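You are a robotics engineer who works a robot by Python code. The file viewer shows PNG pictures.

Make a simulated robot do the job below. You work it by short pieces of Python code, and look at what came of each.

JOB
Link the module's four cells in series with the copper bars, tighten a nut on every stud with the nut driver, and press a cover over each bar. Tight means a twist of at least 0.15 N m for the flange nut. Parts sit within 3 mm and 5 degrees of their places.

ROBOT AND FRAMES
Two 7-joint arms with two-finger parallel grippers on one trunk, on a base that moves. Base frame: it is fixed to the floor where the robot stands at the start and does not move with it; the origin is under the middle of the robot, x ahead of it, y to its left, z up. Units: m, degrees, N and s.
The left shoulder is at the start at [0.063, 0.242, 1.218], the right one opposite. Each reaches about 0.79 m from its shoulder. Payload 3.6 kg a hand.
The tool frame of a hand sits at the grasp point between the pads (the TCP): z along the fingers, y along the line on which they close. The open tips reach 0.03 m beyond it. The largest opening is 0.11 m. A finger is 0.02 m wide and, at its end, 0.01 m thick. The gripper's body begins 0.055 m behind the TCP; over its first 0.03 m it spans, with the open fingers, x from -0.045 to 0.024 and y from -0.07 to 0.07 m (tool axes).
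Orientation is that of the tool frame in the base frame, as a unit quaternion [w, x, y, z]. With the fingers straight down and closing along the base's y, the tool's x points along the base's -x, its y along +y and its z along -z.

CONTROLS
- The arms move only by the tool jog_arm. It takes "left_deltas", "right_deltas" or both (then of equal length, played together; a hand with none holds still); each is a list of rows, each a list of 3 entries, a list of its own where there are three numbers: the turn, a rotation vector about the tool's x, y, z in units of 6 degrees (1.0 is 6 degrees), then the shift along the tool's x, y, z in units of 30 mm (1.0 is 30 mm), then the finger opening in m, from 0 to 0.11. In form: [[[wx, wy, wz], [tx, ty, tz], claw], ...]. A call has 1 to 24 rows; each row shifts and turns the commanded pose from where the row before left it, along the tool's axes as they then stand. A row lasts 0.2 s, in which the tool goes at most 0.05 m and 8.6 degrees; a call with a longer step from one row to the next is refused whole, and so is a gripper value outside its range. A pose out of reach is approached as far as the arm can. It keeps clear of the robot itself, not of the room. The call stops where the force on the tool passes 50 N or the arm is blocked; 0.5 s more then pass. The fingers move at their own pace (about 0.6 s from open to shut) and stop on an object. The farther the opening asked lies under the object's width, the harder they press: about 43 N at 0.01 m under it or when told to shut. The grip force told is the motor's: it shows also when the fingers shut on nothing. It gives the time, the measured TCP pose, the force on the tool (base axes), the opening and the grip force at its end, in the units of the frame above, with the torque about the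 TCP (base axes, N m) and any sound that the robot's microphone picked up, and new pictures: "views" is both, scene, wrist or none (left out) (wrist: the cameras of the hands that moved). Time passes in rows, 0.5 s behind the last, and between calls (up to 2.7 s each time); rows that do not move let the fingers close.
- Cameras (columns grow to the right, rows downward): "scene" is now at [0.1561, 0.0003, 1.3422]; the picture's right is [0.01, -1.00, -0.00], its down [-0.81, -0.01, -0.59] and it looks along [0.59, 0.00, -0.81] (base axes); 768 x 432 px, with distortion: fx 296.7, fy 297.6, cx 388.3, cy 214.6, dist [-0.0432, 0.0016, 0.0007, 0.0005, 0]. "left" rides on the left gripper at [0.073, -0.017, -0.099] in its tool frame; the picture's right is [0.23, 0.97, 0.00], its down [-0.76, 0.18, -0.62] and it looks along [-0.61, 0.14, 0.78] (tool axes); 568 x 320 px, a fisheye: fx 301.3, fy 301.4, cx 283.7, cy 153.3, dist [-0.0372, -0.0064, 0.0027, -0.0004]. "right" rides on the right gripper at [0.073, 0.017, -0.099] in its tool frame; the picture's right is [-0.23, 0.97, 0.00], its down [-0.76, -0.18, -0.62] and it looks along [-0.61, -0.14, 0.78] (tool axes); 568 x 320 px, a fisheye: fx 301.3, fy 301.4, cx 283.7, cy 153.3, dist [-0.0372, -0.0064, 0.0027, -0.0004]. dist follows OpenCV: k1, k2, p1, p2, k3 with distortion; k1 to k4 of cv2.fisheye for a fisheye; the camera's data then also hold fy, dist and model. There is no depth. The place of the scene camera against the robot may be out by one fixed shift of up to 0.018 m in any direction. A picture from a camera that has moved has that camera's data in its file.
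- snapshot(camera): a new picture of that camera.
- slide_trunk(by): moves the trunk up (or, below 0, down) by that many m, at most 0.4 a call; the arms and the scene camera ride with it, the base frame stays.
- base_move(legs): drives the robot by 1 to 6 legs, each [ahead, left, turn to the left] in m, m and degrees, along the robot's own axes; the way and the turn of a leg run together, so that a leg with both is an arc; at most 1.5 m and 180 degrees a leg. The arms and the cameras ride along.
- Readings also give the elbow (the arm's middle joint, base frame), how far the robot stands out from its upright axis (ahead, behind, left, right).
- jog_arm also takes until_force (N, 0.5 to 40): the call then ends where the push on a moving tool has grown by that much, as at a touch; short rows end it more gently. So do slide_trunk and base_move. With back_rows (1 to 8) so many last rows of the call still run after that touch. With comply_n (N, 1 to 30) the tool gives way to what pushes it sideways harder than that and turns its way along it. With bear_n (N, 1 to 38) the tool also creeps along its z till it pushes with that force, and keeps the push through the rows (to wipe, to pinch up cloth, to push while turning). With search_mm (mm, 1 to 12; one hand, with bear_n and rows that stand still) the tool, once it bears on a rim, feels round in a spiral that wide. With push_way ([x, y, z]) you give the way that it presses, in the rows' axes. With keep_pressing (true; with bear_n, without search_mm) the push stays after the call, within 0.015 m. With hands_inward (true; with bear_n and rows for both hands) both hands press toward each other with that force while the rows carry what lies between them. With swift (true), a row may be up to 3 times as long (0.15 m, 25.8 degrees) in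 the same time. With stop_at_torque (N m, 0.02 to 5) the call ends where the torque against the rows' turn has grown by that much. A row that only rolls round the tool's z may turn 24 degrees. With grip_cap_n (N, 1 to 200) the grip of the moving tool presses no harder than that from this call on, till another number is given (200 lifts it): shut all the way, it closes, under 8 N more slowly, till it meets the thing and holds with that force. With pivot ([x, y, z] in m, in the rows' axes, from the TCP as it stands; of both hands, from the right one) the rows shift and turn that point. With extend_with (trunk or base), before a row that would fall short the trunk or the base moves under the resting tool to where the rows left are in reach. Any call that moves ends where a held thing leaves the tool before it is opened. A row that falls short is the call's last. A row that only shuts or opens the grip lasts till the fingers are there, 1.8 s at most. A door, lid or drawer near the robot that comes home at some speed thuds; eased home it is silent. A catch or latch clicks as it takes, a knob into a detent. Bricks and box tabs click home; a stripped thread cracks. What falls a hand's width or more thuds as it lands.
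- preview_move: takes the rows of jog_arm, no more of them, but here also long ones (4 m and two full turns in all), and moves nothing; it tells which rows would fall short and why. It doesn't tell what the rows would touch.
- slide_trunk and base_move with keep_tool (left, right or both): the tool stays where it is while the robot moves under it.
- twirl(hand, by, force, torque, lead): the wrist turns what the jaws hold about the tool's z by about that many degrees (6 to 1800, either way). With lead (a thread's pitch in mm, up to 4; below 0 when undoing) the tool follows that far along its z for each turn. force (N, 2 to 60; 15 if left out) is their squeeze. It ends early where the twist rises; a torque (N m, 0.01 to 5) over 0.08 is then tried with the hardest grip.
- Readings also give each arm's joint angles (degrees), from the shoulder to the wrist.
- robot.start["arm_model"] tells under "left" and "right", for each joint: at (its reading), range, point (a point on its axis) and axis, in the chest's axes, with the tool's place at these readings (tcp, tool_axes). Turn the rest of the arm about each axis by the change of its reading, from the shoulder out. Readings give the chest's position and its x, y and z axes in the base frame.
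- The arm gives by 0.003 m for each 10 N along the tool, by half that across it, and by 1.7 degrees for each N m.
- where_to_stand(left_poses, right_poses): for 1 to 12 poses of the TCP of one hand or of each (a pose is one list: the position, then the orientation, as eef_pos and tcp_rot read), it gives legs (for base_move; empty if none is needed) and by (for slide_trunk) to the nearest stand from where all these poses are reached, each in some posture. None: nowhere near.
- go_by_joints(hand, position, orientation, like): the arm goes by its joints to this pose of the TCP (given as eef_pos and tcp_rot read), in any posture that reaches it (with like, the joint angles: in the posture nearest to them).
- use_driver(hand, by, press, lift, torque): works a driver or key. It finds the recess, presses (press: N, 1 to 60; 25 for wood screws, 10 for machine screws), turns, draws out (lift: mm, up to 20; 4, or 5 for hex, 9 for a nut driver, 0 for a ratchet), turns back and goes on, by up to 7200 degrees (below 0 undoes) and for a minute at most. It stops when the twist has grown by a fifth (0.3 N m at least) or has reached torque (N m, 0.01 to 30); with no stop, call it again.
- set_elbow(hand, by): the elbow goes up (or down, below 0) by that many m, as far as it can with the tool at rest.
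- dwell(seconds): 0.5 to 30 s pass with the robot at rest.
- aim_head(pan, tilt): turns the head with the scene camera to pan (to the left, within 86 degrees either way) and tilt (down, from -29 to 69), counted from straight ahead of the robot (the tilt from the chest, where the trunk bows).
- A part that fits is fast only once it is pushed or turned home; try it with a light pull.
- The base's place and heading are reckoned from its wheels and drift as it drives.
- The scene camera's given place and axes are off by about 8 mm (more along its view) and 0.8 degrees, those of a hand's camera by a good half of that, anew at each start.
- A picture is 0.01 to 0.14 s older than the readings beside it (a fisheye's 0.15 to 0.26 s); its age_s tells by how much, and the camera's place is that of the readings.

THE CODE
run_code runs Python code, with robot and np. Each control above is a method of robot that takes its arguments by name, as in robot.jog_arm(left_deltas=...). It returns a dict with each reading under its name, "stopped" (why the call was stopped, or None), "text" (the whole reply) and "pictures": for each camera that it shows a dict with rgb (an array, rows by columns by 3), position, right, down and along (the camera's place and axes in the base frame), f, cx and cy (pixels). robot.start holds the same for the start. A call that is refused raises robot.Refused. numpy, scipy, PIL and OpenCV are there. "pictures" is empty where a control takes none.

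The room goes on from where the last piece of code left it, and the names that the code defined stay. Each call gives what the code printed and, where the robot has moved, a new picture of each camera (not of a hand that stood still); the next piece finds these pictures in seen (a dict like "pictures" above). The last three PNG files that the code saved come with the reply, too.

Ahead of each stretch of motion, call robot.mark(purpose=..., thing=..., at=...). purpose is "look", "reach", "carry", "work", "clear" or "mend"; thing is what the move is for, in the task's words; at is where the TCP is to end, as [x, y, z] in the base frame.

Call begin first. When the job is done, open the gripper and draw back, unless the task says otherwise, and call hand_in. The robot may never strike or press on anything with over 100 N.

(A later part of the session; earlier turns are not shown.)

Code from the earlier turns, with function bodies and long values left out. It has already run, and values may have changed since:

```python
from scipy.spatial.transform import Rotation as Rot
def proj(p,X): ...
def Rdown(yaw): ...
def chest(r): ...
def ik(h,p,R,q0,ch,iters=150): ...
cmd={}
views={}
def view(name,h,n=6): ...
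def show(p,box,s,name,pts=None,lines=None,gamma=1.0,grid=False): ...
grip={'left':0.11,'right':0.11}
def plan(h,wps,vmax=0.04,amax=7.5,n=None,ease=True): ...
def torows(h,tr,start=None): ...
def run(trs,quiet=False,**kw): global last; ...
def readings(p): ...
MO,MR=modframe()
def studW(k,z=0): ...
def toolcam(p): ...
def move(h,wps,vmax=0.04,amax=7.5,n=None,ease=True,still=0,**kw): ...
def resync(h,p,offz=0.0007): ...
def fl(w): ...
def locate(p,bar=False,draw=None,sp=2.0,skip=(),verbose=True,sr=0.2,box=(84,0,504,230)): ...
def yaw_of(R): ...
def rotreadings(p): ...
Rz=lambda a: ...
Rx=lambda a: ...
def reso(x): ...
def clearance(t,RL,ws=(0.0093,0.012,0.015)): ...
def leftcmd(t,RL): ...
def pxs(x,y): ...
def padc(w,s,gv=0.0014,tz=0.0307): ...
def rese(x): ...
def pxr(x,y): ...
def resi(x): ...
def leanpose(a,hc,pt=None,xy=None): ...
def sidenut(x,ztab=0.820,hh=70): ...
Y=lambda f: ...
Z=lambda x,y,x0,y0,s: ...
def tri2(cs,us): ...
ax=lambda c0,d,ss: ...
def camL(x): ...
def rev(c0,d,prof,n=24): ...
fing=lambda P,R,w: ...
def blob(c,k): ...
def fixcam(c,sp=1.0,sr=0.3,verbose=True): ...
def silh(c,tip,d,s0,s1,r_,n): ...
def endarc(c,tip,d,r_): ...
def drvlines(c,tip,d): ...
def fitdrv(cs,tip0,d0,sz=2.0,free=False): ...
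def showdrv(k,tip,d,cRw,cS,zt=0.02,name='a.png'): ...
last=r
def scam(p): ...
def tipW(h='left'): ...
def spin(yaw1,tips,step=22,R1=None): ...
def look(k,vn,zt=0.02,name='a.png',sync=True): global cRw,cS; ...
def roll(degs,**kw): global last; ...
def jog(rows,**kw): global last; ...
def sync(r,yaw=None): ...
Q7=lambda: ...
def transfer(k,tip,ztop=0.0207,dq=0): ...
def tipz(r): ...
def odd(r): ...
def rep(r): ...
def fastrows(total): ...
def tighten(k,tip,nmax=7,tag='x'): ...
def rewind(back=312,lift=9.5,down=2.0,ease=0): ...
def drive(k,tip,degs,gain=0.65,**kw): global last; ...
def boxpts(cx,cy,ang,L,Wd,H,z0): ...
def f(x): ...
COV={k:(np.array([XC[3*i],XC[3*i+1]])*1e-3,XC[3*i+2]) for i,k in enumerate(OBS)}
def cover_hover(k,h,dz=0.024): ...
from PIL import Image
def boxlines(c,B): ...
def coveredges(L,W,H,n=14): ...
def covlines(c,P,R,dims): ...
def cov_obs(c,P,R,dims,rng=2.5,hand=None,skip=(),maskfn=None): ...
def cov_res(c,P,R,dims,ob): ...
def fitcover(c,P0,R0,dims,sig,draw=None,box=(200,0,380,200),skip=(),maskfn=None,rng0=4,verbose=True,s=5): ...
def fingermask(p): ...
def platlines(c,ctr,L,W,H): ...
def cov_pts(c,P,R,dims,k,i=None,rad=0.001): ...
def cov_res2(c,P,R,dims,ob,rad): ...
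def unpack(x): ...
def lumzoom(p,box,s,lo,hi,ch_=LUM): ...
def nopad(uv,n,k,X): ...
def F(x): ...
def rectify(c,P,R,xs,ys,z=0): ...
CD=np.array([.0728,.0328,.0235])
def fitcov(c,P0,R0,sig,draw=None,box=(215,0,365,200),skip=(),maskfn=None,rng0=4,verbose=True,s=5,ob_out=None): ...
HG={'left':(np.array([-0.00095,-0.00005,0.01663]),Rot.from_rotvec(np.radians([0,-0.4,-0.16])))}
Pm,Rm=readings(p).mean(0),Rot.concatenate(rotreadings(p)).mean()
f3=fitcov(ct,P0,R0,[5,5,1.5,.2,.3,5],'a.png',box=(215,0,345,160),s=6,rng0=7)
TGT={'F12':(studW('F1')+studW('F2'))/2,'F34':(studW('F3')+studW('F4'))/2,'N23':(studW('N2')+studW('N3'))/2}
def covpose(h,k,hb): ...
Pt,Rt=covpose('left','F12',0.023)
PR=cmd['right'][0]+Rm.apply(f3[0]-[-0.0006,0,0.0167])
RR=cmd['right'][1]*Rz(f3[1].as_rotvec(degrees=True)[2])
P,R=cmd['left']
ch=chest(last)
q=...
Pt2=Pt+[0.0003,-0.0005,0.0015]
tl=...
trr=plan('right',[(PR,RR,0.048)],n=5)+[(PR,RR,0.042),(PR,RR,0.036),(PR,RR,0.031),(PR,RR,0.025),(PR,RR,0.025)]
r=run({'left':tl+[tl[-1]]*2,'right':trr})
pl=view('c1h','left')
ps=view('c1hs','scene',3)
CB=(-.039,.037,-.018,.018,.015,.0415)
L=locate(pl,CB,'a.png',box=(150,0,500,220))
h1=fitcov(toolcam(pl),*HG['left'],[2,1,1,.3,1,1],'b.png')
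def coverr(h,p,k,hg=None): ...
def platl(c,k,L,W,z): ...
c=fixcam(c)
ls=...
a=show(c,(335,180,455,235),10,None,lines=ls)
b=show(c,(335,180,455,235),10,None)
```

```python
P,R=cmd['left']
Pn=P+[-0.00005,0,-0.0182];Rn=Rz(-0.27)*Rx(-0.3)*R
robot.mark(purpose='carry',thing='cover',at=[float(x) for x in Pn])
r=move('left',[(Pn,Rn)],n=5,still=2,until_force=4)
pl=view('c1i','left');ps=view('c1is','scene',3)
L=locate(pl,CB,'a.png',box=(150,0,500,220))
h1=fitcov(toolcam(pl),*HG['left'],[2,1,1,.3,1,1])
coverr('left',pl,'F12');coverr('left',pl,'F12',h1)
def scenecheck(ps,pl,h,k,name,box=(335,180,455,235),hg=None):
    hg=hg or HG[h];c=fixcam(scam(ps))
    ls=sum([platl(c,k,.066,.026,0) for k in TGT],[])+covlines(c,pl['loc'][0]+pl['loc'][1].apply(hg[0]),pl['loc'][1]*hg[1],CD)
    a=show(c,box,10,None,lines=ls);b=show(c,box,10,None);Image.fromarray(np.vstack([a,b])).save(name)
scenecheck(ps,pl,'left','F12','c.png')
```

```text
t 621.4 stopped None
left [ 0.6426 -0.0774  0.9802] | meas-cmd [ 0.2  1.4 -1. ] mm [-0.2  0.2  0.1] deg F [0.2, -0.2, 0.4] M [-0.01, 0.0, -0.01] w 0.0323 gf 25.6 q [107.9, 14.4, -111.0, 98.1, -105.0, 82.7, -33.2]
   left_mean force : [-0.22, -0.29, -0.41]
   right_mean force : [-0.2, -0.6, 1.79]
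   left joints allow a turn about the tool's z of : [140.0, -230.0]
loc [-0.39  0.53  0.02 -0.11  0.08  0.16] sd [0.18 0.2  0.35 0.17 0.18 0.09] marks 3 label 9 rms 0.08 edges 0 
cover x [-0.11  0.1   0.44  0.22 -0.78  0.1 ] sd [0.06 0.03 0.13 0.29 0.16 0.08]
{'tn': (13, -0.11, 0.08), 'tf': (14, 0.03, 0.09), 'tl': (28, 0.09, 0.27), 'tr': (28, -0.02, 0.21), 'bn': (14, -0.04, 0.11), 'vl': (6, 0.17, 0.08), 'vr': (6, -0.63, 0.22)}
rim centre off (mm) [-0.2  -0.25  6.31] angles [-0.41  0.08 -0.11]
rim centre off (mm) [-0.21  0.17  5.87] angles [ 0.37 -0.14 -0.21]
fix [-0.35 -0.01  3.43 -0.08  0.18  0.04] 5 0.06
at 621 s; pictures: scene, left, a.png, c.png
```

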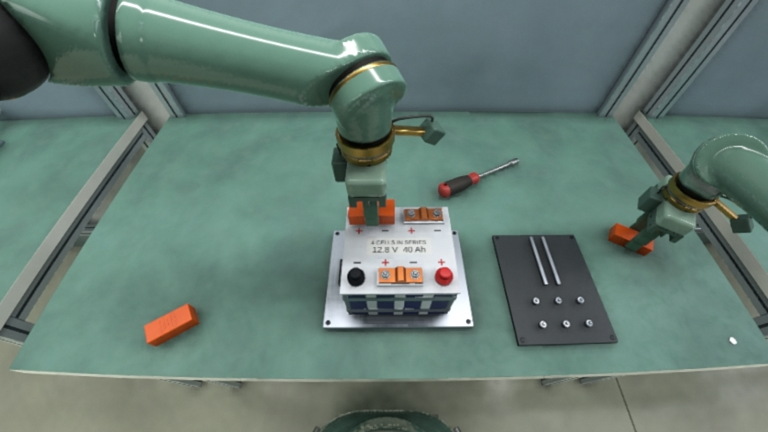

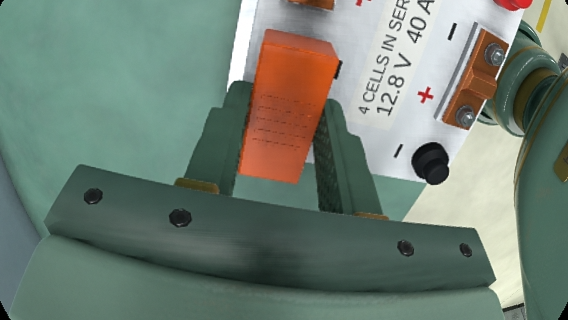

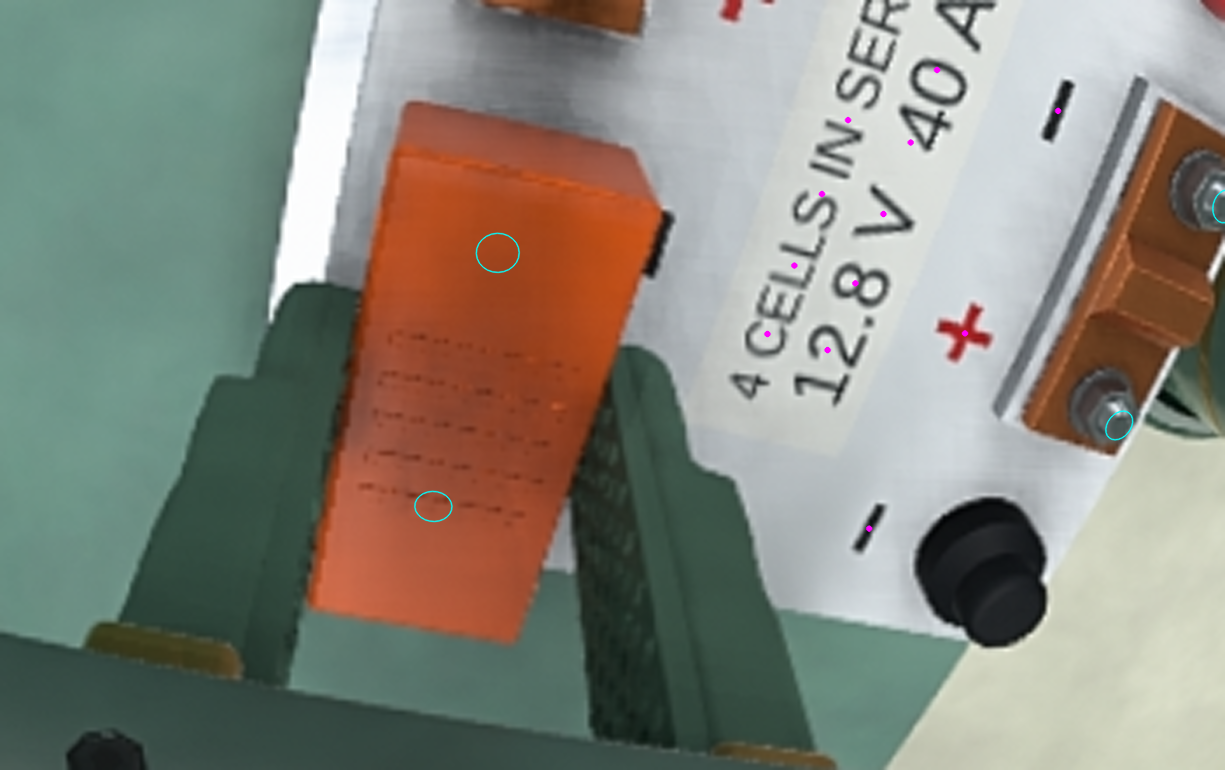

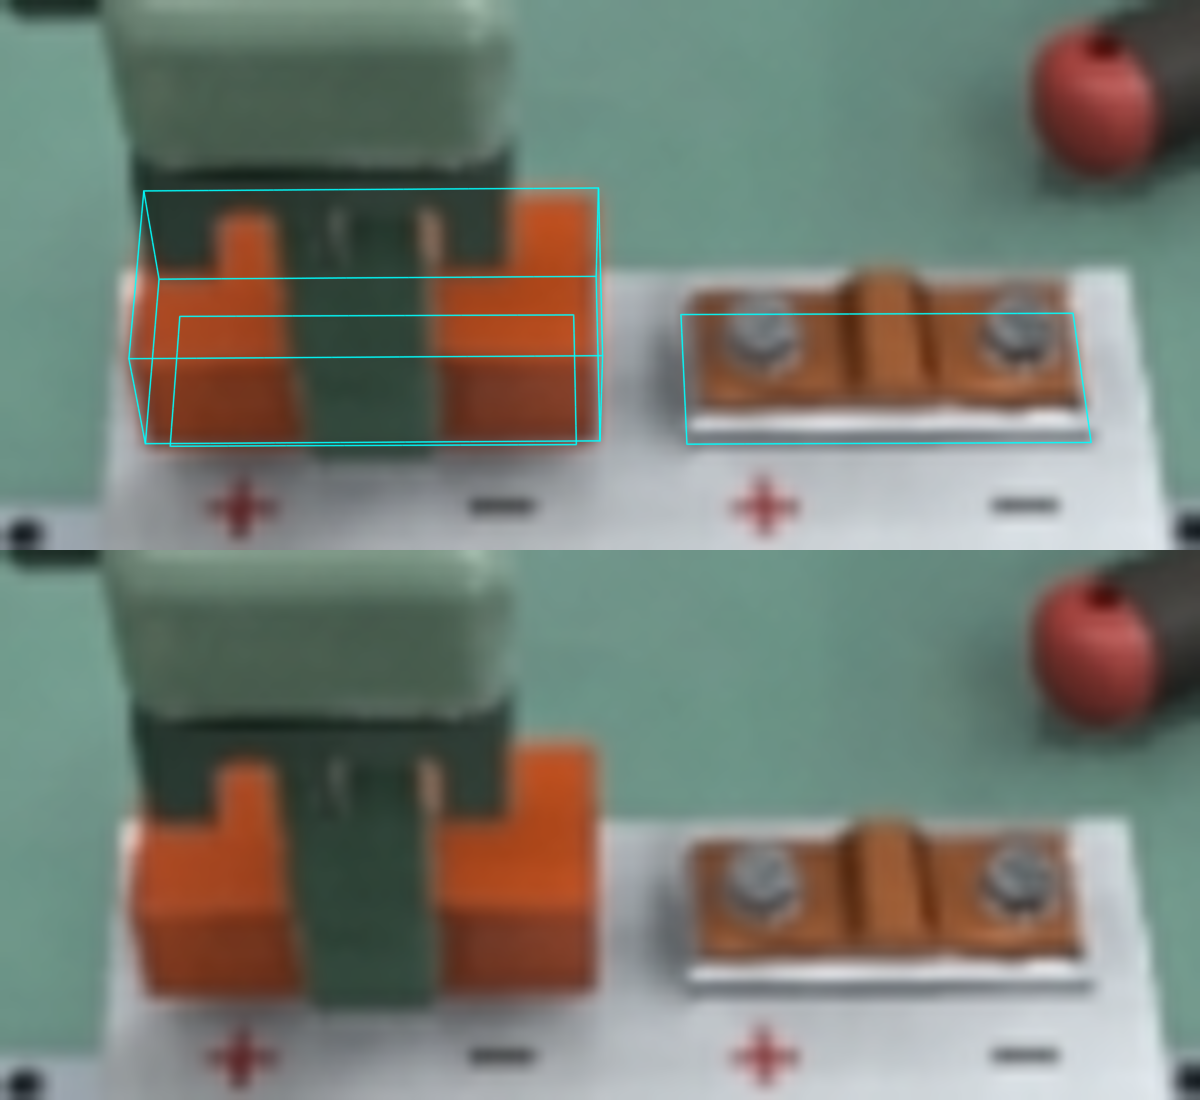

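```python
P,R=cmd['left']
robot.mark(purpose='work',thing='cover',at=[float(x) for x in P+[0.0004,0,-0.006]])
Rn=Rz(0.12)*R
t=[(P+[0.0004,0,-0.0008],Rn,grip['left'])]+[(P+[0.0004,0,-z*1e-3],Rn,grip['left']) for z in (2.3,3.8,5.3,6.8,8.3,9.5)]
r=run({'left':t+[t[-1]]},until_force=9);print(odd(r))
pl=view('c1j','left');ps=view('c1js','scene',3)
L=locate(pl,CB)
h1=fitcov(toolcam(pl),*HG['left'],[2,1,1,.3,1,1])
coverr('left',pl,'F12');coverr('left',pl,'F12',h1)
scenecheck(ps,pl,'left','F12','c.png');print(r['text'])
```

```text
t 623.5 stopped stopped in row 8 (left hand): the force on the tool changed by as much as was asked; the commanded pose now lies on the row's line, as far along as the tool got
left [ 0.6418 -0.0773  0.9738] | meas-cmd [-1.   1.5  2.1] mm [ 0.3  0.2 -0.1] deg F [-0.6, -0.3, 0.7] M [0.02, 0.01, 0.03] w 0.0323 gf 25.9 q [107.5, 13.9, -111.4, 97.7, -105.4, 82.6, -33.1]
   left joints allow a turn about the tool's z of : [140.0, -230.0]
   heard : snap
   stopped in row 8 (left hand) : the force on the tool changed by as much as was asked; the commanded pose now lies on the row's line, as far along as the tool got
['heard']
loc [-0.53  0.26  4.9   0.04  0.1   0.15] sd [0.15 0.17 0.35 0.14 0.19 0.08] marks 3 label 9 rms 0.08 edges 2 0.13
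cover x [-0.12  0.11  0.52  0.22 -1.22  0.08] sd [0.06 0.03 0.13 0.29 0.16 0.07]
{'tn': (14, -0.06, 0.22), 'tf': (14, 0.02, 0.11), 'tl': (28, 0.02, 0.26), 'tr': (28, -0.03, 0.14), 'bn': (14, -0.04, 0.1), 'vl': (6, 0.14, 0.05), 'vr': (6, -0.49, 0.23)}
rim centre off (mm) [ 0.05 -0.42  1.69] angles [-0.26  0.1   0.  ]
rim centre off (mm) [0.03 0.2  1.18] angles [ 0.97 -0.11 -0.08]
fix [-0.31  0.08  0.57 -0.12  0.02  0.05] 6 0.06
t: 623.5
left_eef_pos: [0.6418, -0.0773, 0.9738]
left_tcp_rot: [0.004, 0.708, -0.706, 0.001]
left_wrist_force: [-0.6, -0.3, 0.7]
left_moment: [0.02, 0.01, 0.03]
left_grip_width: 0.0323
left_finger_force: 25.9
left_joint angles: [107.5, 13.9, -111.4, 97.7, -105.4, 82.6, -33.1]
left_elbow: [0.5696, 0.1863, 1.2601]
right_eef_pos: [0.6611, -0.5978, 0.8618]
right_tcp_rot: [-0.002, -0.489, 0.872, 0.003]
right_wrist_force: [-0.3, -0.4, 1.0]
right_moment: [0.03, -0.04, 0.01]
right_grip_width: 0.0324
right_finger_force: 28.4
right_joint angles: [40.7, 60.4, -37.0, 78.8, 98.9, -104.0, -18.9]
right_elbow: [0.3737, -0.6078, 1.0848]
left joints allow a turn about the tool's z of: [140.0, -230.0]
trunk travel left (down, up): [-0.329, 0.434]
robot x, y, heading: [0.2018, -0.1042, 0.1]
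stands out: [0.525, 0.321, 0.354, 0.576]
chest position: [0.2433, -0.101, 1.2154]
chest axes: [[0.9924, -0.0012, -0.1231], [0.0012, 1.0, 0.0001], [0.1231, -0.0002, 0.9924]]
head pan, tilt: [0.4, 53.8]
heard: snap
stopped in row 8 (left hand): the force on the tool changed by as much as was asked; the commanded pose now lies on the row's line, as far along as the tool got
at 624 s; pictures: scene, left, c.png
```

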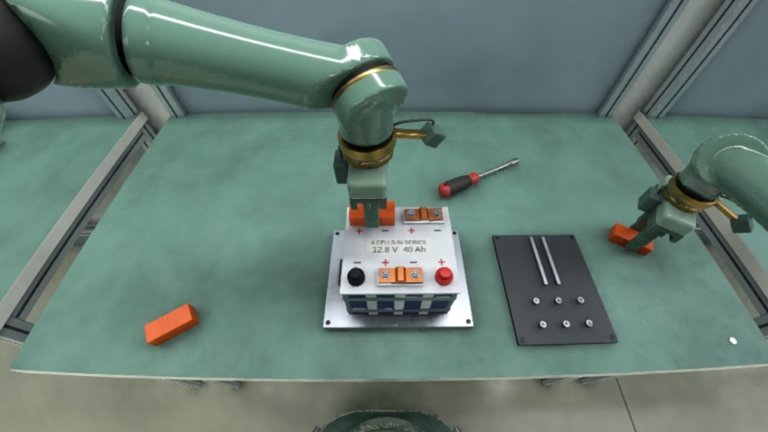

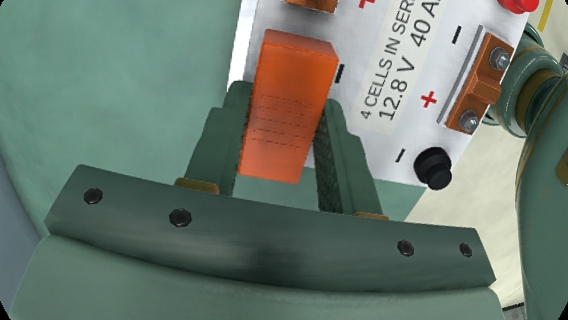

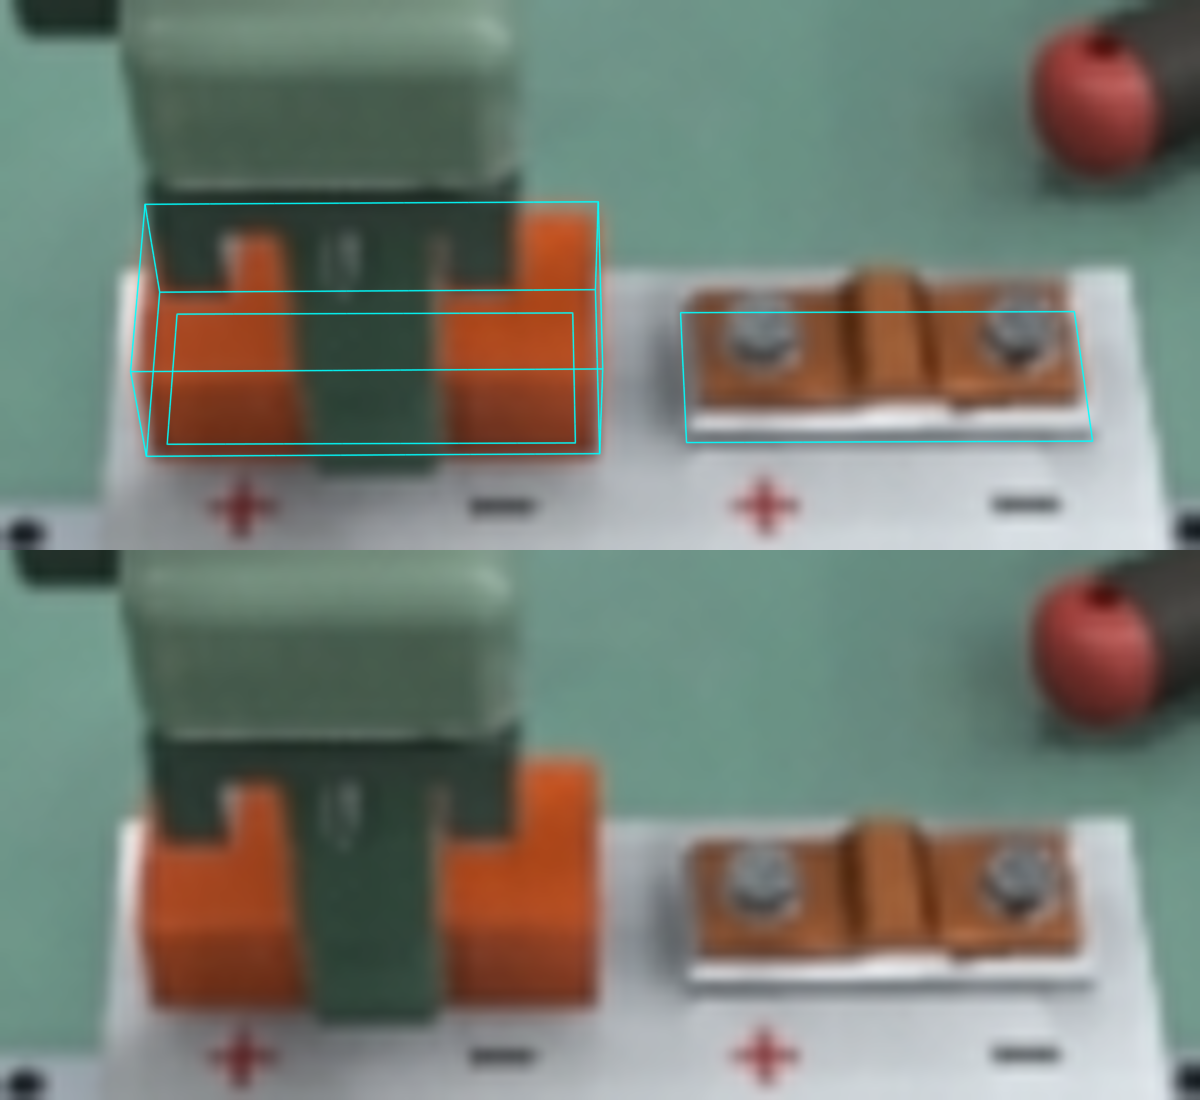

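```python
resync('left',pl,0.0003)
P,R=cmd['left'];print(P)
robot.mark(purpose='work',thing='cover',at=[float(x) for x in P])
t=[(P+[0,0,-z*1e-3],R,grip['left']) for z in (2,4,5.5,5.5,5.5)]
r=run({'left':t});print(odd(r))
pl=view('c1k','left');ps=view('c1ks','scene',3)
L=locate(pl,CB)
h1=fitcov(toolcam(pl),*HG['left'],[2,1,1,.3,1,1])
coverr('left',pl,'F12');coverr('left',pl,'F12',h1)
scenecheck(ps,pl,'left','F12','c.png')
```

```text
[ 0.6428 -0.0788  0.9763]
t 624.6 stopped None
left [ 0.6418 -0.0773  0.9738] | meas-cmd [-1.   1.5  3. ] mm [ 0.3  0.2 -0.1] deg F [-0.2, 2.9, 13.5] M [0.07, 0.09, 0.0] w 0.0323 gf 25.3 q [107.4, 13.8, -111.4, 97.5, -105.4, 82.6, -33.1]
   left_mean force : [-1.52, 1.71, 13.48]
   right_mean force : [0.56, 0.26, 0.9]
   left joints allow a turn about the tool's z of : [140.0, -230.0]
[]
loc [-0.5   0.19  5.75  0.11  0.11  0.14] sd [0.15 0.18 0.35 0.15 0.19 0.08] marks 3 label 9 rms 0.07 edges 2 0.14
cover x [-0.1   0.13  0.46  0.24 -1.18  0.07] sd [0.06 0.03 0.13 0.3  0.16 0.07]
{'tn': (14, -0.11, 0.2), 'tf': (14, 0.02, 0.11), 'tl': (28, 0.03, 0.25), 'tr': (28, -0.03, 0.16), 'bn': (14, -0.03, 0.12), 'vl': (6, 0.22, 0.16), 'vr': (6, -0.55, 0.18)}
rim centre off (mm) [ 0.07 -0.45  1.64] angles [-0.19  0.11 -0.01]
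rim centre off (mm) [0.04 0.14 1.19] angles [ 0.99 -0.12 -0.08]
fix [-0.24  0.06  0.6  -0.07  0.03 -0.03] 6 0.1
at 625 s; pictures: scene, c.png
```

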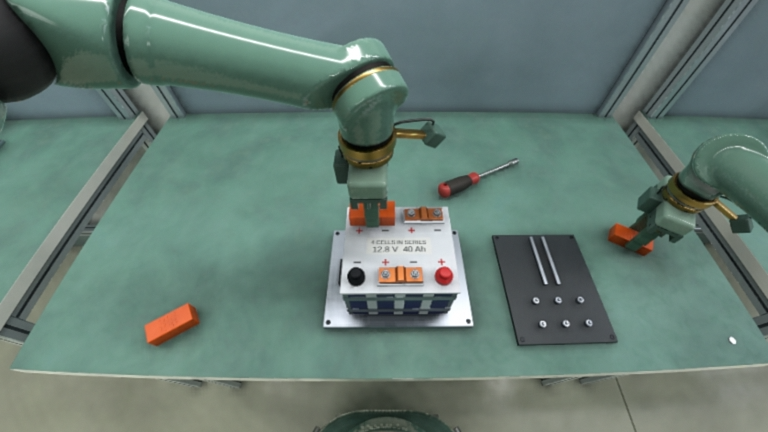

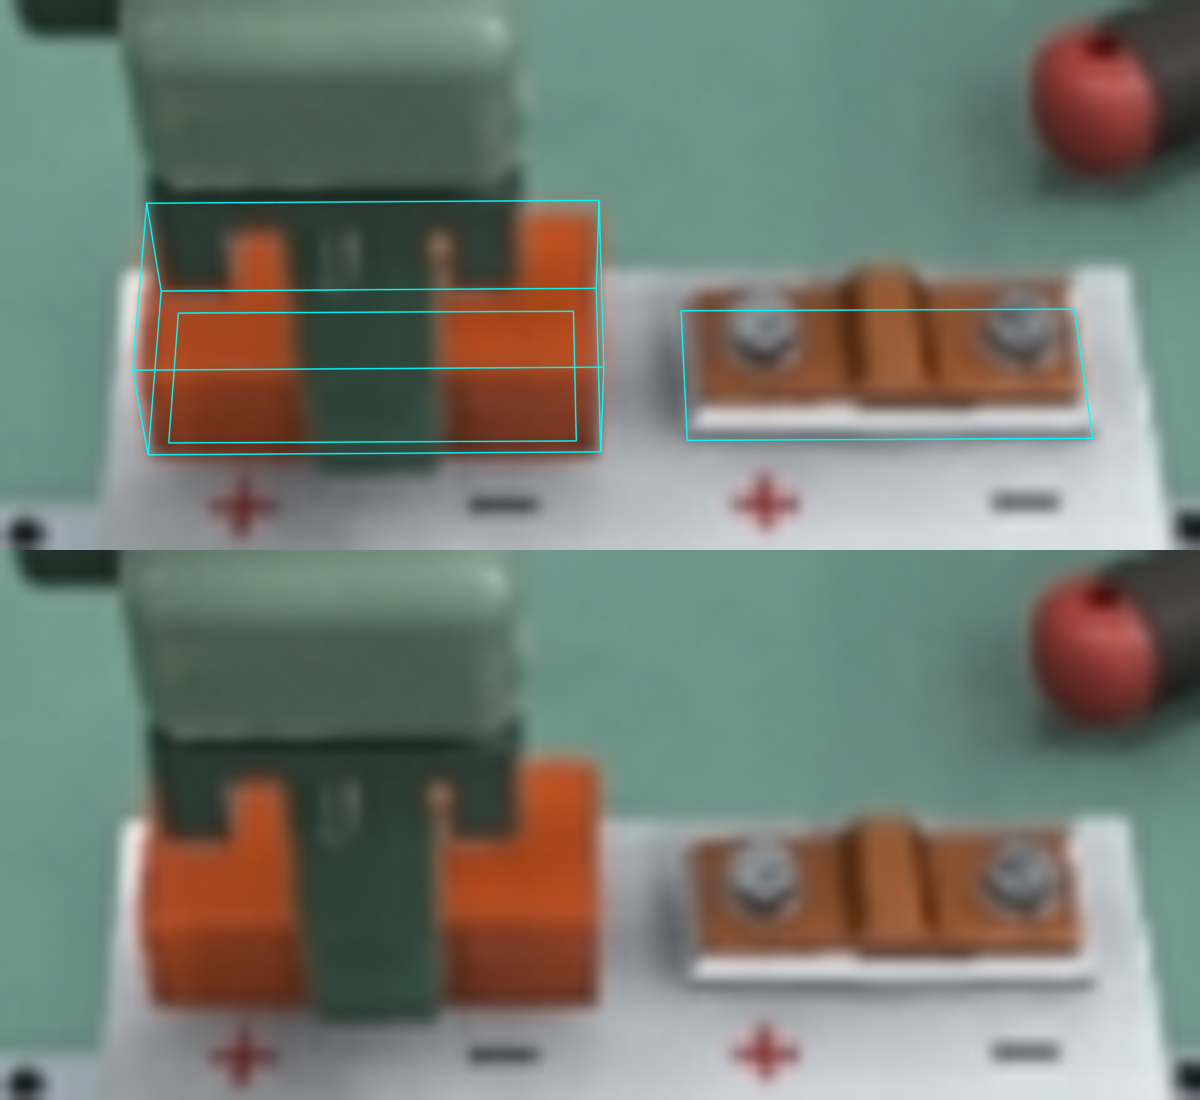

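```python
Pz=P.copy()
robot.mark(purpose='work',thing='cover',at=[float(x) for x in Pz])
t=[(Pz+[0,0,z*1e-3],R,grip['left']) for z in (-2,0.3,1.3,1.3,1.3,1.3)]
r=run({'left':t});print(odd(r))
pl=view('c1l','left')
L=locate(pl,CB);coverr('left',pl,'F12')
h3=fitcov(toolcam(views['c3g']),np.array([-0.0008,0,0.0167]),Rot.identity(),[3,2,3,.3,.4,1],'a.png',box=(215,10,355,200))
print(h3[0]*1e3,h3[1].as_rotvec(degrees=True),readings(views['c3g']),[(x.inv()*Rdown(yaw_of(x))).as_rotvec(degrees=True).round(2) for x in rotreadings(views['c3g'])])
```

```text
t 625.9 stopped None
left [ 0.6418 -0.0773  0.9738] | meas-cmd [-1.   1.5 -3.8] mm [ 0.3  0.2 -0.1] deg F [-1.3, 0.6, -1.4] M [0.01, -0.02, 0.0] w 0.0323 gf 25.6 q [107.5, 13.9, -111.4, 97.7, -105.4, 82.6, -33.0]
   left_mean force : [-1.38, -0.03, -1.81]
   right_mean force : [-0.01, 0.24, 0.65]
   left joints allow a turn about the tool's z of : [140.0, -230.0]
[]
loc [-0.53  0.23 -0.92  0.07  0.07  0.15] sd [0.15 0.17 0.33 0.14 0.17 0.08] marks 3 label 9 rms 0.08 edges 2 0.13
rim centre off (mm) [ 0.07 -0.43  1.77] angles [-0.23  0.07 -0.  ]
cover x [-1.07  0.09  1.09  0.05 -0.7  -0.21] sd [0.06 0.03 0.12 0.24 0.17 0.07]
{'tn': (11, -0.21, 0.16), 'tf': (14, 0.0, 0.09), 'tl': (28, 0.02, 0.23), 'tr': (28, 0.02, 0.34), 'bn': (14, 0.0, 0.06), 'vl': (6, 0.52, 0.19), 'vr': (6, -0.22, 0.19)}
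[-1.8729  0.0932 17.7889] [ 0.0541 -0.697  -0.209 ] [[ 0.6611 -0.5978  0.8618]
 [ 0.6609 -0.5959  0.8617]
 [ 0.662  -0.596   0.8624]] [array([ 0.41, -0.03, -0.  ]), array([0.47, 0.06, 0.  ]), array([0.4 , 0.08, 0.  ])]
at 626 s; pictures: scene, a.png
```

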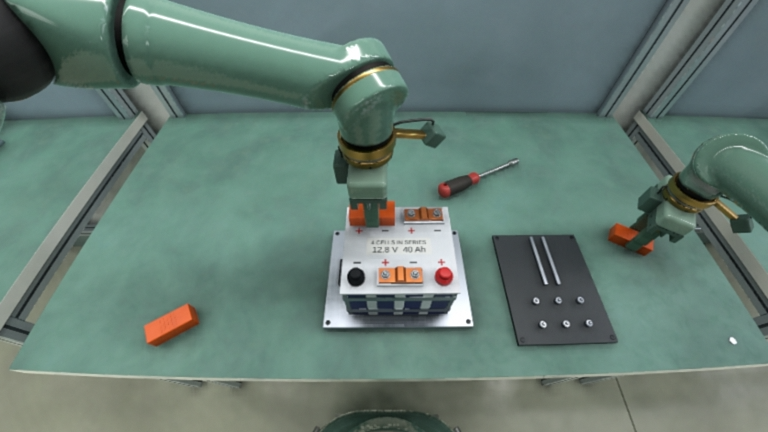

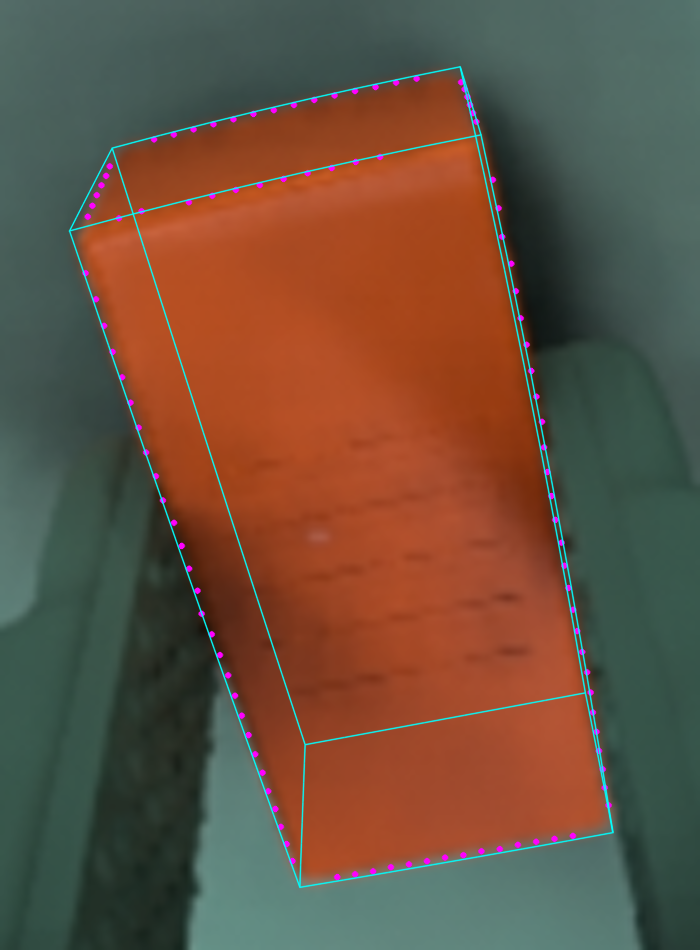

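```python
HG['right']=(np.array([-0.0018,0.00009,0.0176]),Rot.from_rotvec(np.radians([0.05,-0.35,-0.2])))
R=cmd['left'][1]
Ph,Rh=cover_hover('L2','left');Ph=Ph+[0.001,-0.0015,0.002]
rel=[(Pz,R,0.037),(Pz,R,0.046)]
sv=cmd['left'],grip['left'];cmd['left']=(Pz,R);grip['left']=0.046
tl=rel+plan('left',[(Pz+[0,0.002,0.030],R,0.052),(Pz+[-0.02,0.07,0.045],Rdown(96),0.056),(np.array([0.56,0.13,0.985]),Rdown(109),0.056),(Ph+[0.008,-0.02,0.035],Rdown(121),0.056),(Ph,Rh,0.056)],vmax=0.038)
cmd['left'],grip['left']=sv
Pt,Rt=covpose('right','F34',0.024);Pt3=Pt+[0.0008,0,0.0]
P,R=cmd['right']
trr=plan('right',[(P+[0,0.002,0.035],R),(np.array([0.660,-0.50,0.965]),Rdown(68)),(np.array([0.648,-0.29,1.018]),Rdown(85)),(Pt3+[0.001,-0.014,0.014],Rt),(Pt3,Rt)],vmax=0.036)
print(len(tl),len(trr))
for h,T in (('left',tl),('right',trr)):
    q=last[h+'_joint angles'];ch=chest(last)
    for t in T:
        o=ik(h,t[0],t[1],q,ch);q=o[0];print(t[0],round(yaw_of(t[1])),q.round(),o[2].round(3))
N=max(len(tl),len(trr));tl+= [tl[-1]]*(N-len(tl));trr+=[trr[-1]]*(N-len(trr))
print(robot.preview_move(left_deltas=torows('left',tl),right_deltas=torows('right',trr))['text'])
```

```text
15 16
[ 0.6428 -0.0788  0.9763] 90 [ 108.   14. -111.   97. -105.   83.  -33.] [0.568 0.187 1.259]
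[ 0.6428 -0.0788  0.9763] 90 [ 108.   14. -111.   97. -105.   83.  -33.] [0.568 0.187 1.259]
[ 0.6428 -0.0776  1.0013] 90 [ 110.   15. -110.   98. -103.   85.  -35.] [0.565 0.191 1.274]
[ 0.6381 -0.0584  1.0155] 93 [ 112.   18. -110.  102. -103.   86.  -33.] [0.559 0.21  1.285]
[ 0.6252 -0.0159  1.0212] 95 [ 115.   26. -111.  109. -104.   86.  -31.] [0.545 0.25  1.291]
[0.6127 0.0181 1.0193] 98 [ 116.   32. -113.  115. -106.   86.  -28.] [0.53  0.283 1.291]
[0.5983 0.051  1.012 ] 101 [ 116.   39. -115.  121. -108.   85.  -26.] [0.512 0.314 1.288]
[0.5829 0.0835 1.0016] 105 [ 117.   45. -117.  126. -111.   85.  -24.] [0.491 0.343 1.281]
[0.5672 0.1154 0.9901] 108 [ 117.   52. -121.  130. -114.   85.  -22.] [0.466 0.37  1.272]
[0.5513 0.147  0.9793] 111 [ 118.   59. -124.  133. -117.   85.  -22.] [0.436 0.396 1.263]
[0.5334 0.1799 0.968 ] 114 [ 120.   68. -128.  136. -121.   86.  -24.] [0.399 0.419 1.25 ]
[0.5164 0.2108 0.9543] 118 [ 121.   76. -132.  138. -126.   87.  -27.] [0.359 0.437 1.234]
[0.5036 0.2364 0.9366] 121 [ 120.   83. -135.  137. -130.   87.  -29.] [0.326 0.446 1.218]
[0.4974 0.2515 0.9134] 123 [ 118.   85. -137.  135. -133.   83.  -29.] [0.314 0.449 1.209]
[0.4954 0.257  0.901 ] 123 [ 116.   85. -138.  134. -133.   81.  -28.] [0.312 0.449 1.207]
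[ 0.664  -0.5969  0.8824] 59 [  43.   62.  -37.   81.  101. -107.  -17.] [ 0.375 -0.61   1.093]
[ 0.6638 -0.5898  0.9102] 60 [  45.   63.  -37.   84.  105. -111.  -14.] [ 0.375 -0.615  1.104]
[ 0.6628 -0.5647  0.9331] 63 [  47.   64.  -39.   90.  109. -116.   -9.] [ 0.378 -0.616  1.11 ]
[ 0.6614 -0.53    0.952 ] 66 [  51.   63.  -41.   96.  113. -120.   -2.] [ 0.386 -0.614  1.114]
[ 0.6599 -0.4969  0.9663] 68 [  54.   62.  -43.  100.  116. -124.    4.] [ 0.396 -0.609  1.115]
[ 0.6582 -0.4661  0.9785] 71 [  57.   60.  -46.  104.  119. -128.    9.] [ 0.409 -0.603  1.116]
[ 0.6562 -0.4338  0.9901] 74 [  61.   57.  -49.  107.  122. -131.   14.] [ 0.424 -0.595  1.118]
[ 0.654  -0.4006  1.0005] 76 [  65.   54.  -52.  109.  125. -134.   19.] [ 0.441 -0.584  1.121]
[ 0.6519 -0.3667  1.0091] 79 [  68.   51.  -56.  110.  127. -135.   24.] [ 0.46  -0.57   1.124]
[ 0.6499 -0.3326  1.0151] 82 [  72.   46.  -59.  111.  129. -137.   28.] [ 0.479 -0.552  1.126]
[ 0.6483 -0.2986  1.0179] 84 [  74.   42.  -61.  111.  130. -137.   31.] [ 0.497 -0.532  1.127]
[ 0.6472 -0.264   1.0179] 86 [  76.   36.  -64.  110.  130. -137.   33.] [ 0.514 -0.508  1.127]
[ 0.6464 -0.2278  1.0171] 88 [  77.   31.  -66.  107.  129. -137.   35.] [ 0.53  -0.48   1.127]
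[ 0.6456 -0.1939  1.0154] 89 [  78.   25.  -68.  105.  128. -137.   37.] [ 0.543 -0.452  1.127]
[ 0.6446 -0.1712  1.0103] 90 [  78.   21.  -69.  103.  127. -137.   37.] [ 0.548 -0.432  1.123]
[ 0.6439 -0.1631  0.9999] 90 [  76.   20.  -69.  102.  124. -137.   37.] [ 0.548 -0.424  1.114]
every row is in reach
at 626 s; pictures: scene
```

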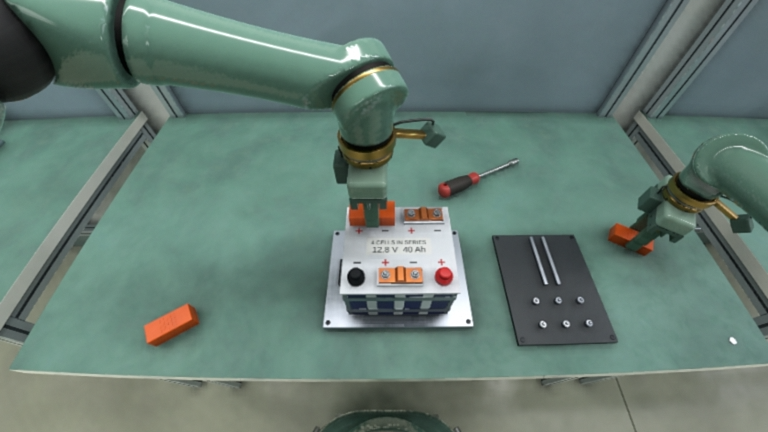

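```python
robot.mark(purpose='clear',thing='cover',at=[float(x) for x in Pz+[0,0,0.03]])
r=run({'left':tl[:2]},quiet=True);print(r['left_grip_width'],odd(r))
if r['left_grip_width']>0.04 and not r['stopped']:
    robot.mark(purpose='carry',thing='cover',at=[float(x) for x in Pt3])
    r=run({'left':tl[2:]+[tl[-1]]*4,'right':trr+[trr[-1]]*2});print(odd(r))
    pl=view('c2a','left');pr=view('c3h','right');ps=view('c3hs','scene',3)
    CBR=(-.040,.036,-.018,.018,.016,.0425)
    L=locate(pr,CBR,'a.png',box=(150,0,500,220));print(readings(pr),L[0])
    h3=fitcov(toolcam(pr),*HG['right'],[2,1,1,.3,1,1],'b.png',box=(215,10,355,200))
    coverr('right',pr,'F34');coverr('right',pr,'F34',h3)
    scenecheck(ps,pr,'right','F34','c.png')
```

```text
0.0458 []
t 630.8 stopped None
left [0.494  0.2556 0.9006] | meas-cmd [-1.4 -1.4 -0.4] mm [-0. -0. -0.] deg F [-0.5, -0.3, -0.4] M [-0.01, -0.02, -0.02] w 0.0556 gf 0.0 q [111.3, 86.1, -133.2, 134.6, -134.0, 81.8, -28.1]
right [ 0.6445 -0.1637  1.0039] | meas-cmd [ 0.6 -0.6  4. ] mm [ 0.2  0.1 -0.3] deg F [0.1, 0.0, -0.1] M [-0.01, 0.02, 0.01] w 0.0324 gf 28.3 q [77.7, 20.4, -69.8, 102.1, 125.0, -135.1, 36.6]
   left_mean force : [0.17, 0.31, 0.02]
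   right_mean force : [0.14, 0.0, -0.43]
   left joints allow a turn about the tool's z of : [140.0, -200.0]
   right joints allow a turn about the tool's z of : [190.0, -220.0]
[]
loc [-0.04 -0.48  5.58  0.16  0.09 -0.12] sd [0.24 0.16 0.39 0.12 0.19 0.05] marks 5 label 6 rms 0.05 edges 0 
[[ 0.6445 -0.1637  1.0039]
 [ 0.6425 -0.1625  1.0038]
 [ 0.643  -0.1635  1.0042]] [ 0.6439 -0.1636  1.0055]
cover x [-0.11  0.03  0.09  0.01 -0.67 -0.07] sd [0.06 0.03 0.16 0.26 0.16 0.07]
{'tn': (14, -0.03, 0.12), 'tf': (2, -0.11, 0.02), 'tl': (28, -0.02, 0.17), 'tr': (28, 0.07, 0.36), 'bn': (14, 0.01, 0.12), 'vl': (6, 0.7, 0.3), 'vr': (6, -0.14, 0.1)}
rim centre off (mm) [ 0.7  -0.37 29.59] angles [ 0.16  0.09 -0.12]
rim centre off (mm) [ 0.67  0.01 29.5 ] angles [ 0.83  0.09 -0.05]
fix [-0.25  0.02  0.25 -0.02  0.02 -0.04] 6 0.07
at 631 s; pictures: scene, right, left, a.png, b.png, c.png
```

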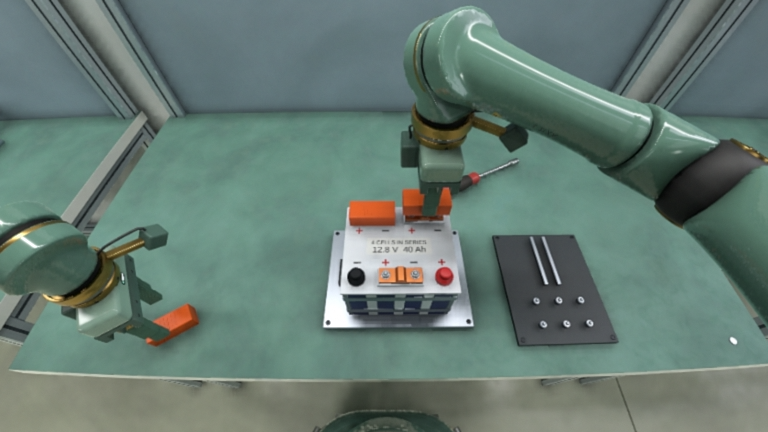

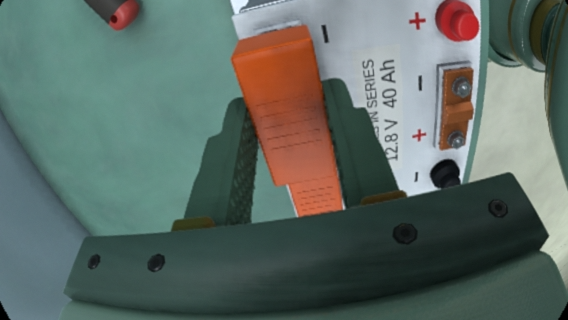

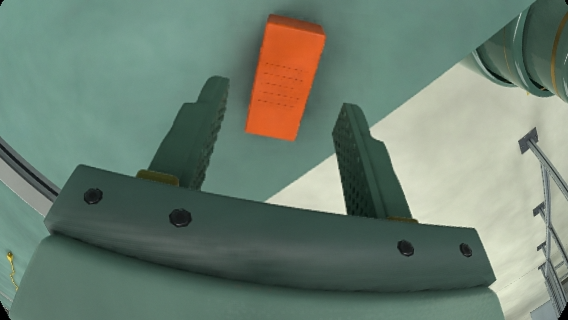

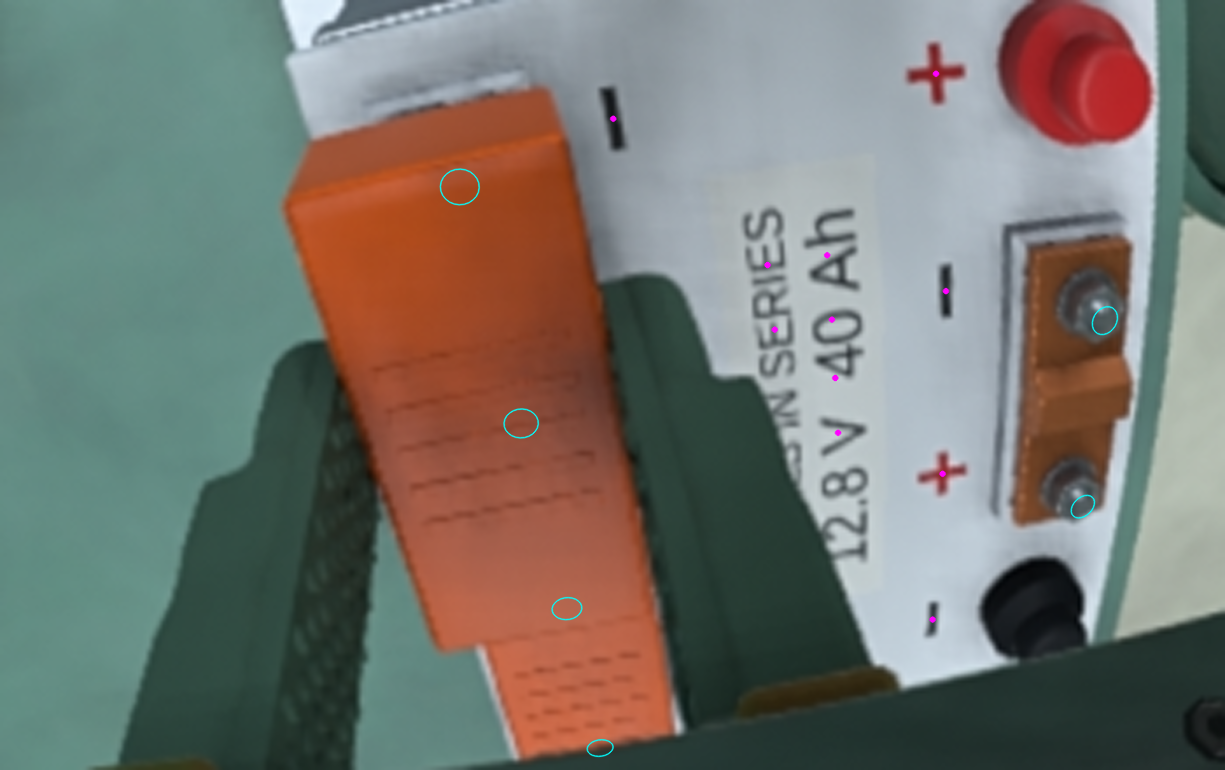

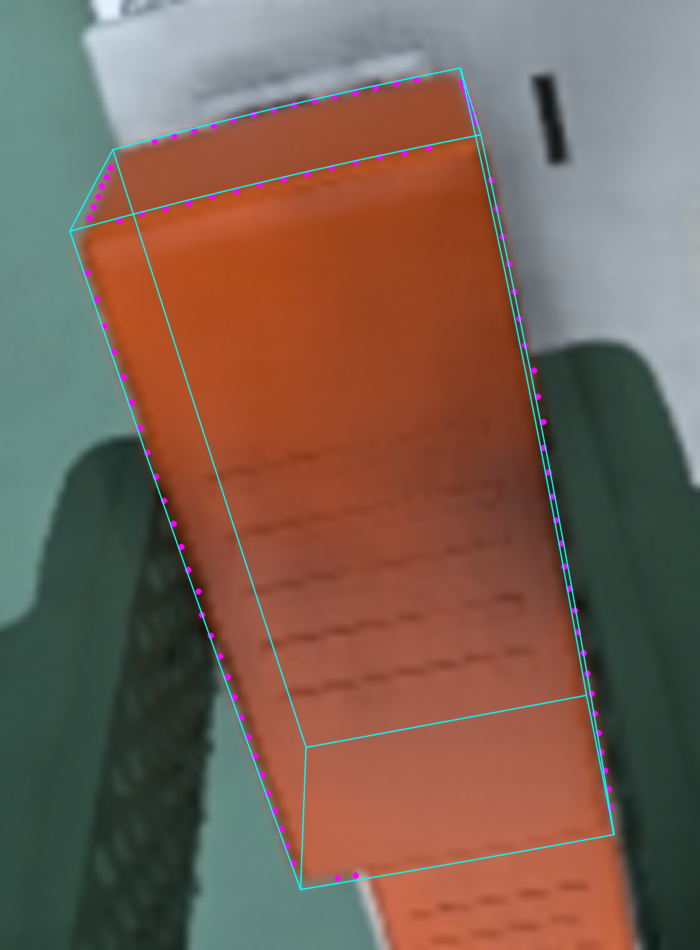

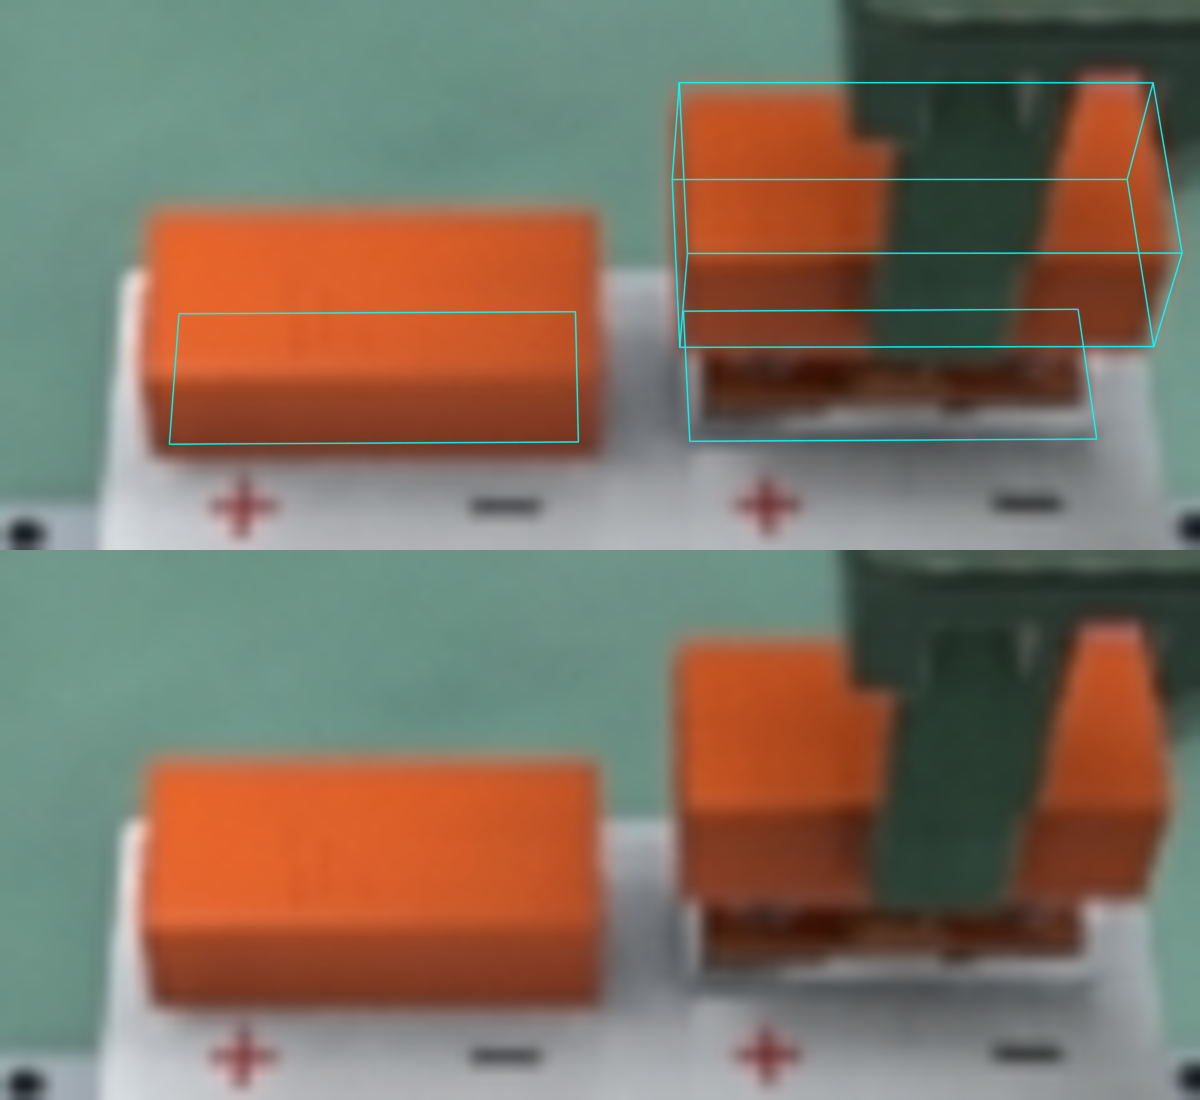

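```python
p=views['c2a'];ct=toolcam(p);Pm,Rm=readings(p).mean(0),Rot.concatenate(rotreadings(p)).mean()
Pc=np.r_[COV['L2'][0],0.845];Rc=Rdown(90+COV['L2'][1])
f2=fitcov(ct,Rm.inv().apply(Pc-Pm),Rm.inv()*Rc,[5,5,1.5,.2,.3,5],'a.png',box=(225,0,345,160),s=6,rng0=8)
print(f2[0]*1e3,f2[1].as_rotvec(degrees=True),Pm+Rm.apply(f2[0]))
PL=cmd['left'][0]+Rm.apply(f2[0]-[-0.0006,0,0.0167]);RL=cmd['left'][1]*Rz(f2[1].as_rotvec(degrees=True)[2]);print(PL,cmd['left'][0])
P,R=cmd['right'];Pn=np.r_[P[:2]+[-0.00035,0.0004],0.9812];Rn=Rz(0.08)*Rx(-0.25)*R
q=last['right_joint angles'];print(ik('right',Pn,Rn,q,chest(last)),chest(last))
print([j['range'] for j in robot.start['arm_model']['right']['joints']] if 'joints' in robot.start['arm_model']['right'] else robot.start['arm_model']['right'].keys())
print(robot.preview_move(right_deltas=torows('right',plan('right',[(Pn,Rn)],n=5)))['text'])
```

```text
cover x [ 0.17  0.63  1.13 -0.01 -0.45  0.09] sd [0.08 0.03 0.18 0.19 0.22 0.08]
{'tn': (14, -0.19, 0.09), 'tf': (14, -0.01, 0.08), 'tl': (28, -0.03, 0.14), 'tr': (28, 0.04, 0.11), 'bn': (14, 0.04, 0.06), 'vl': (6, 0.29, 0.31), 'vr': (6, -0.45, 0.16)}
[-2.1407 -0.6327 56.9166] [-0.0406 -0.497   0.1393] [0.4936 0.2585 0.8439]
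[0.4951 0.2586 0.8608] [0.4954 0.257  0.901 ]
(array([  74.0072,   19.814 ,  -69.3973,  101.4288,  120.5741, -134.7913,   34.6754]), np.float64(5.126751298345662e-06), array([ 0.5441, -0.4239,  1.1033])) (array([ 0.2427, -0.1019,  1.2147]), array([[ 0.9923,  0.0013,  0.1238],
       [-0.0013,  1.    ,  0.    ],
       [-0.1238, -0.0001,  0.9923]]))
dict_keys(['at', 'range', 'point', 'axis', 'slides', 'tcp', 'tool_axes'])
every row is in reach
at 631 s; pictures: scene, a.png
```

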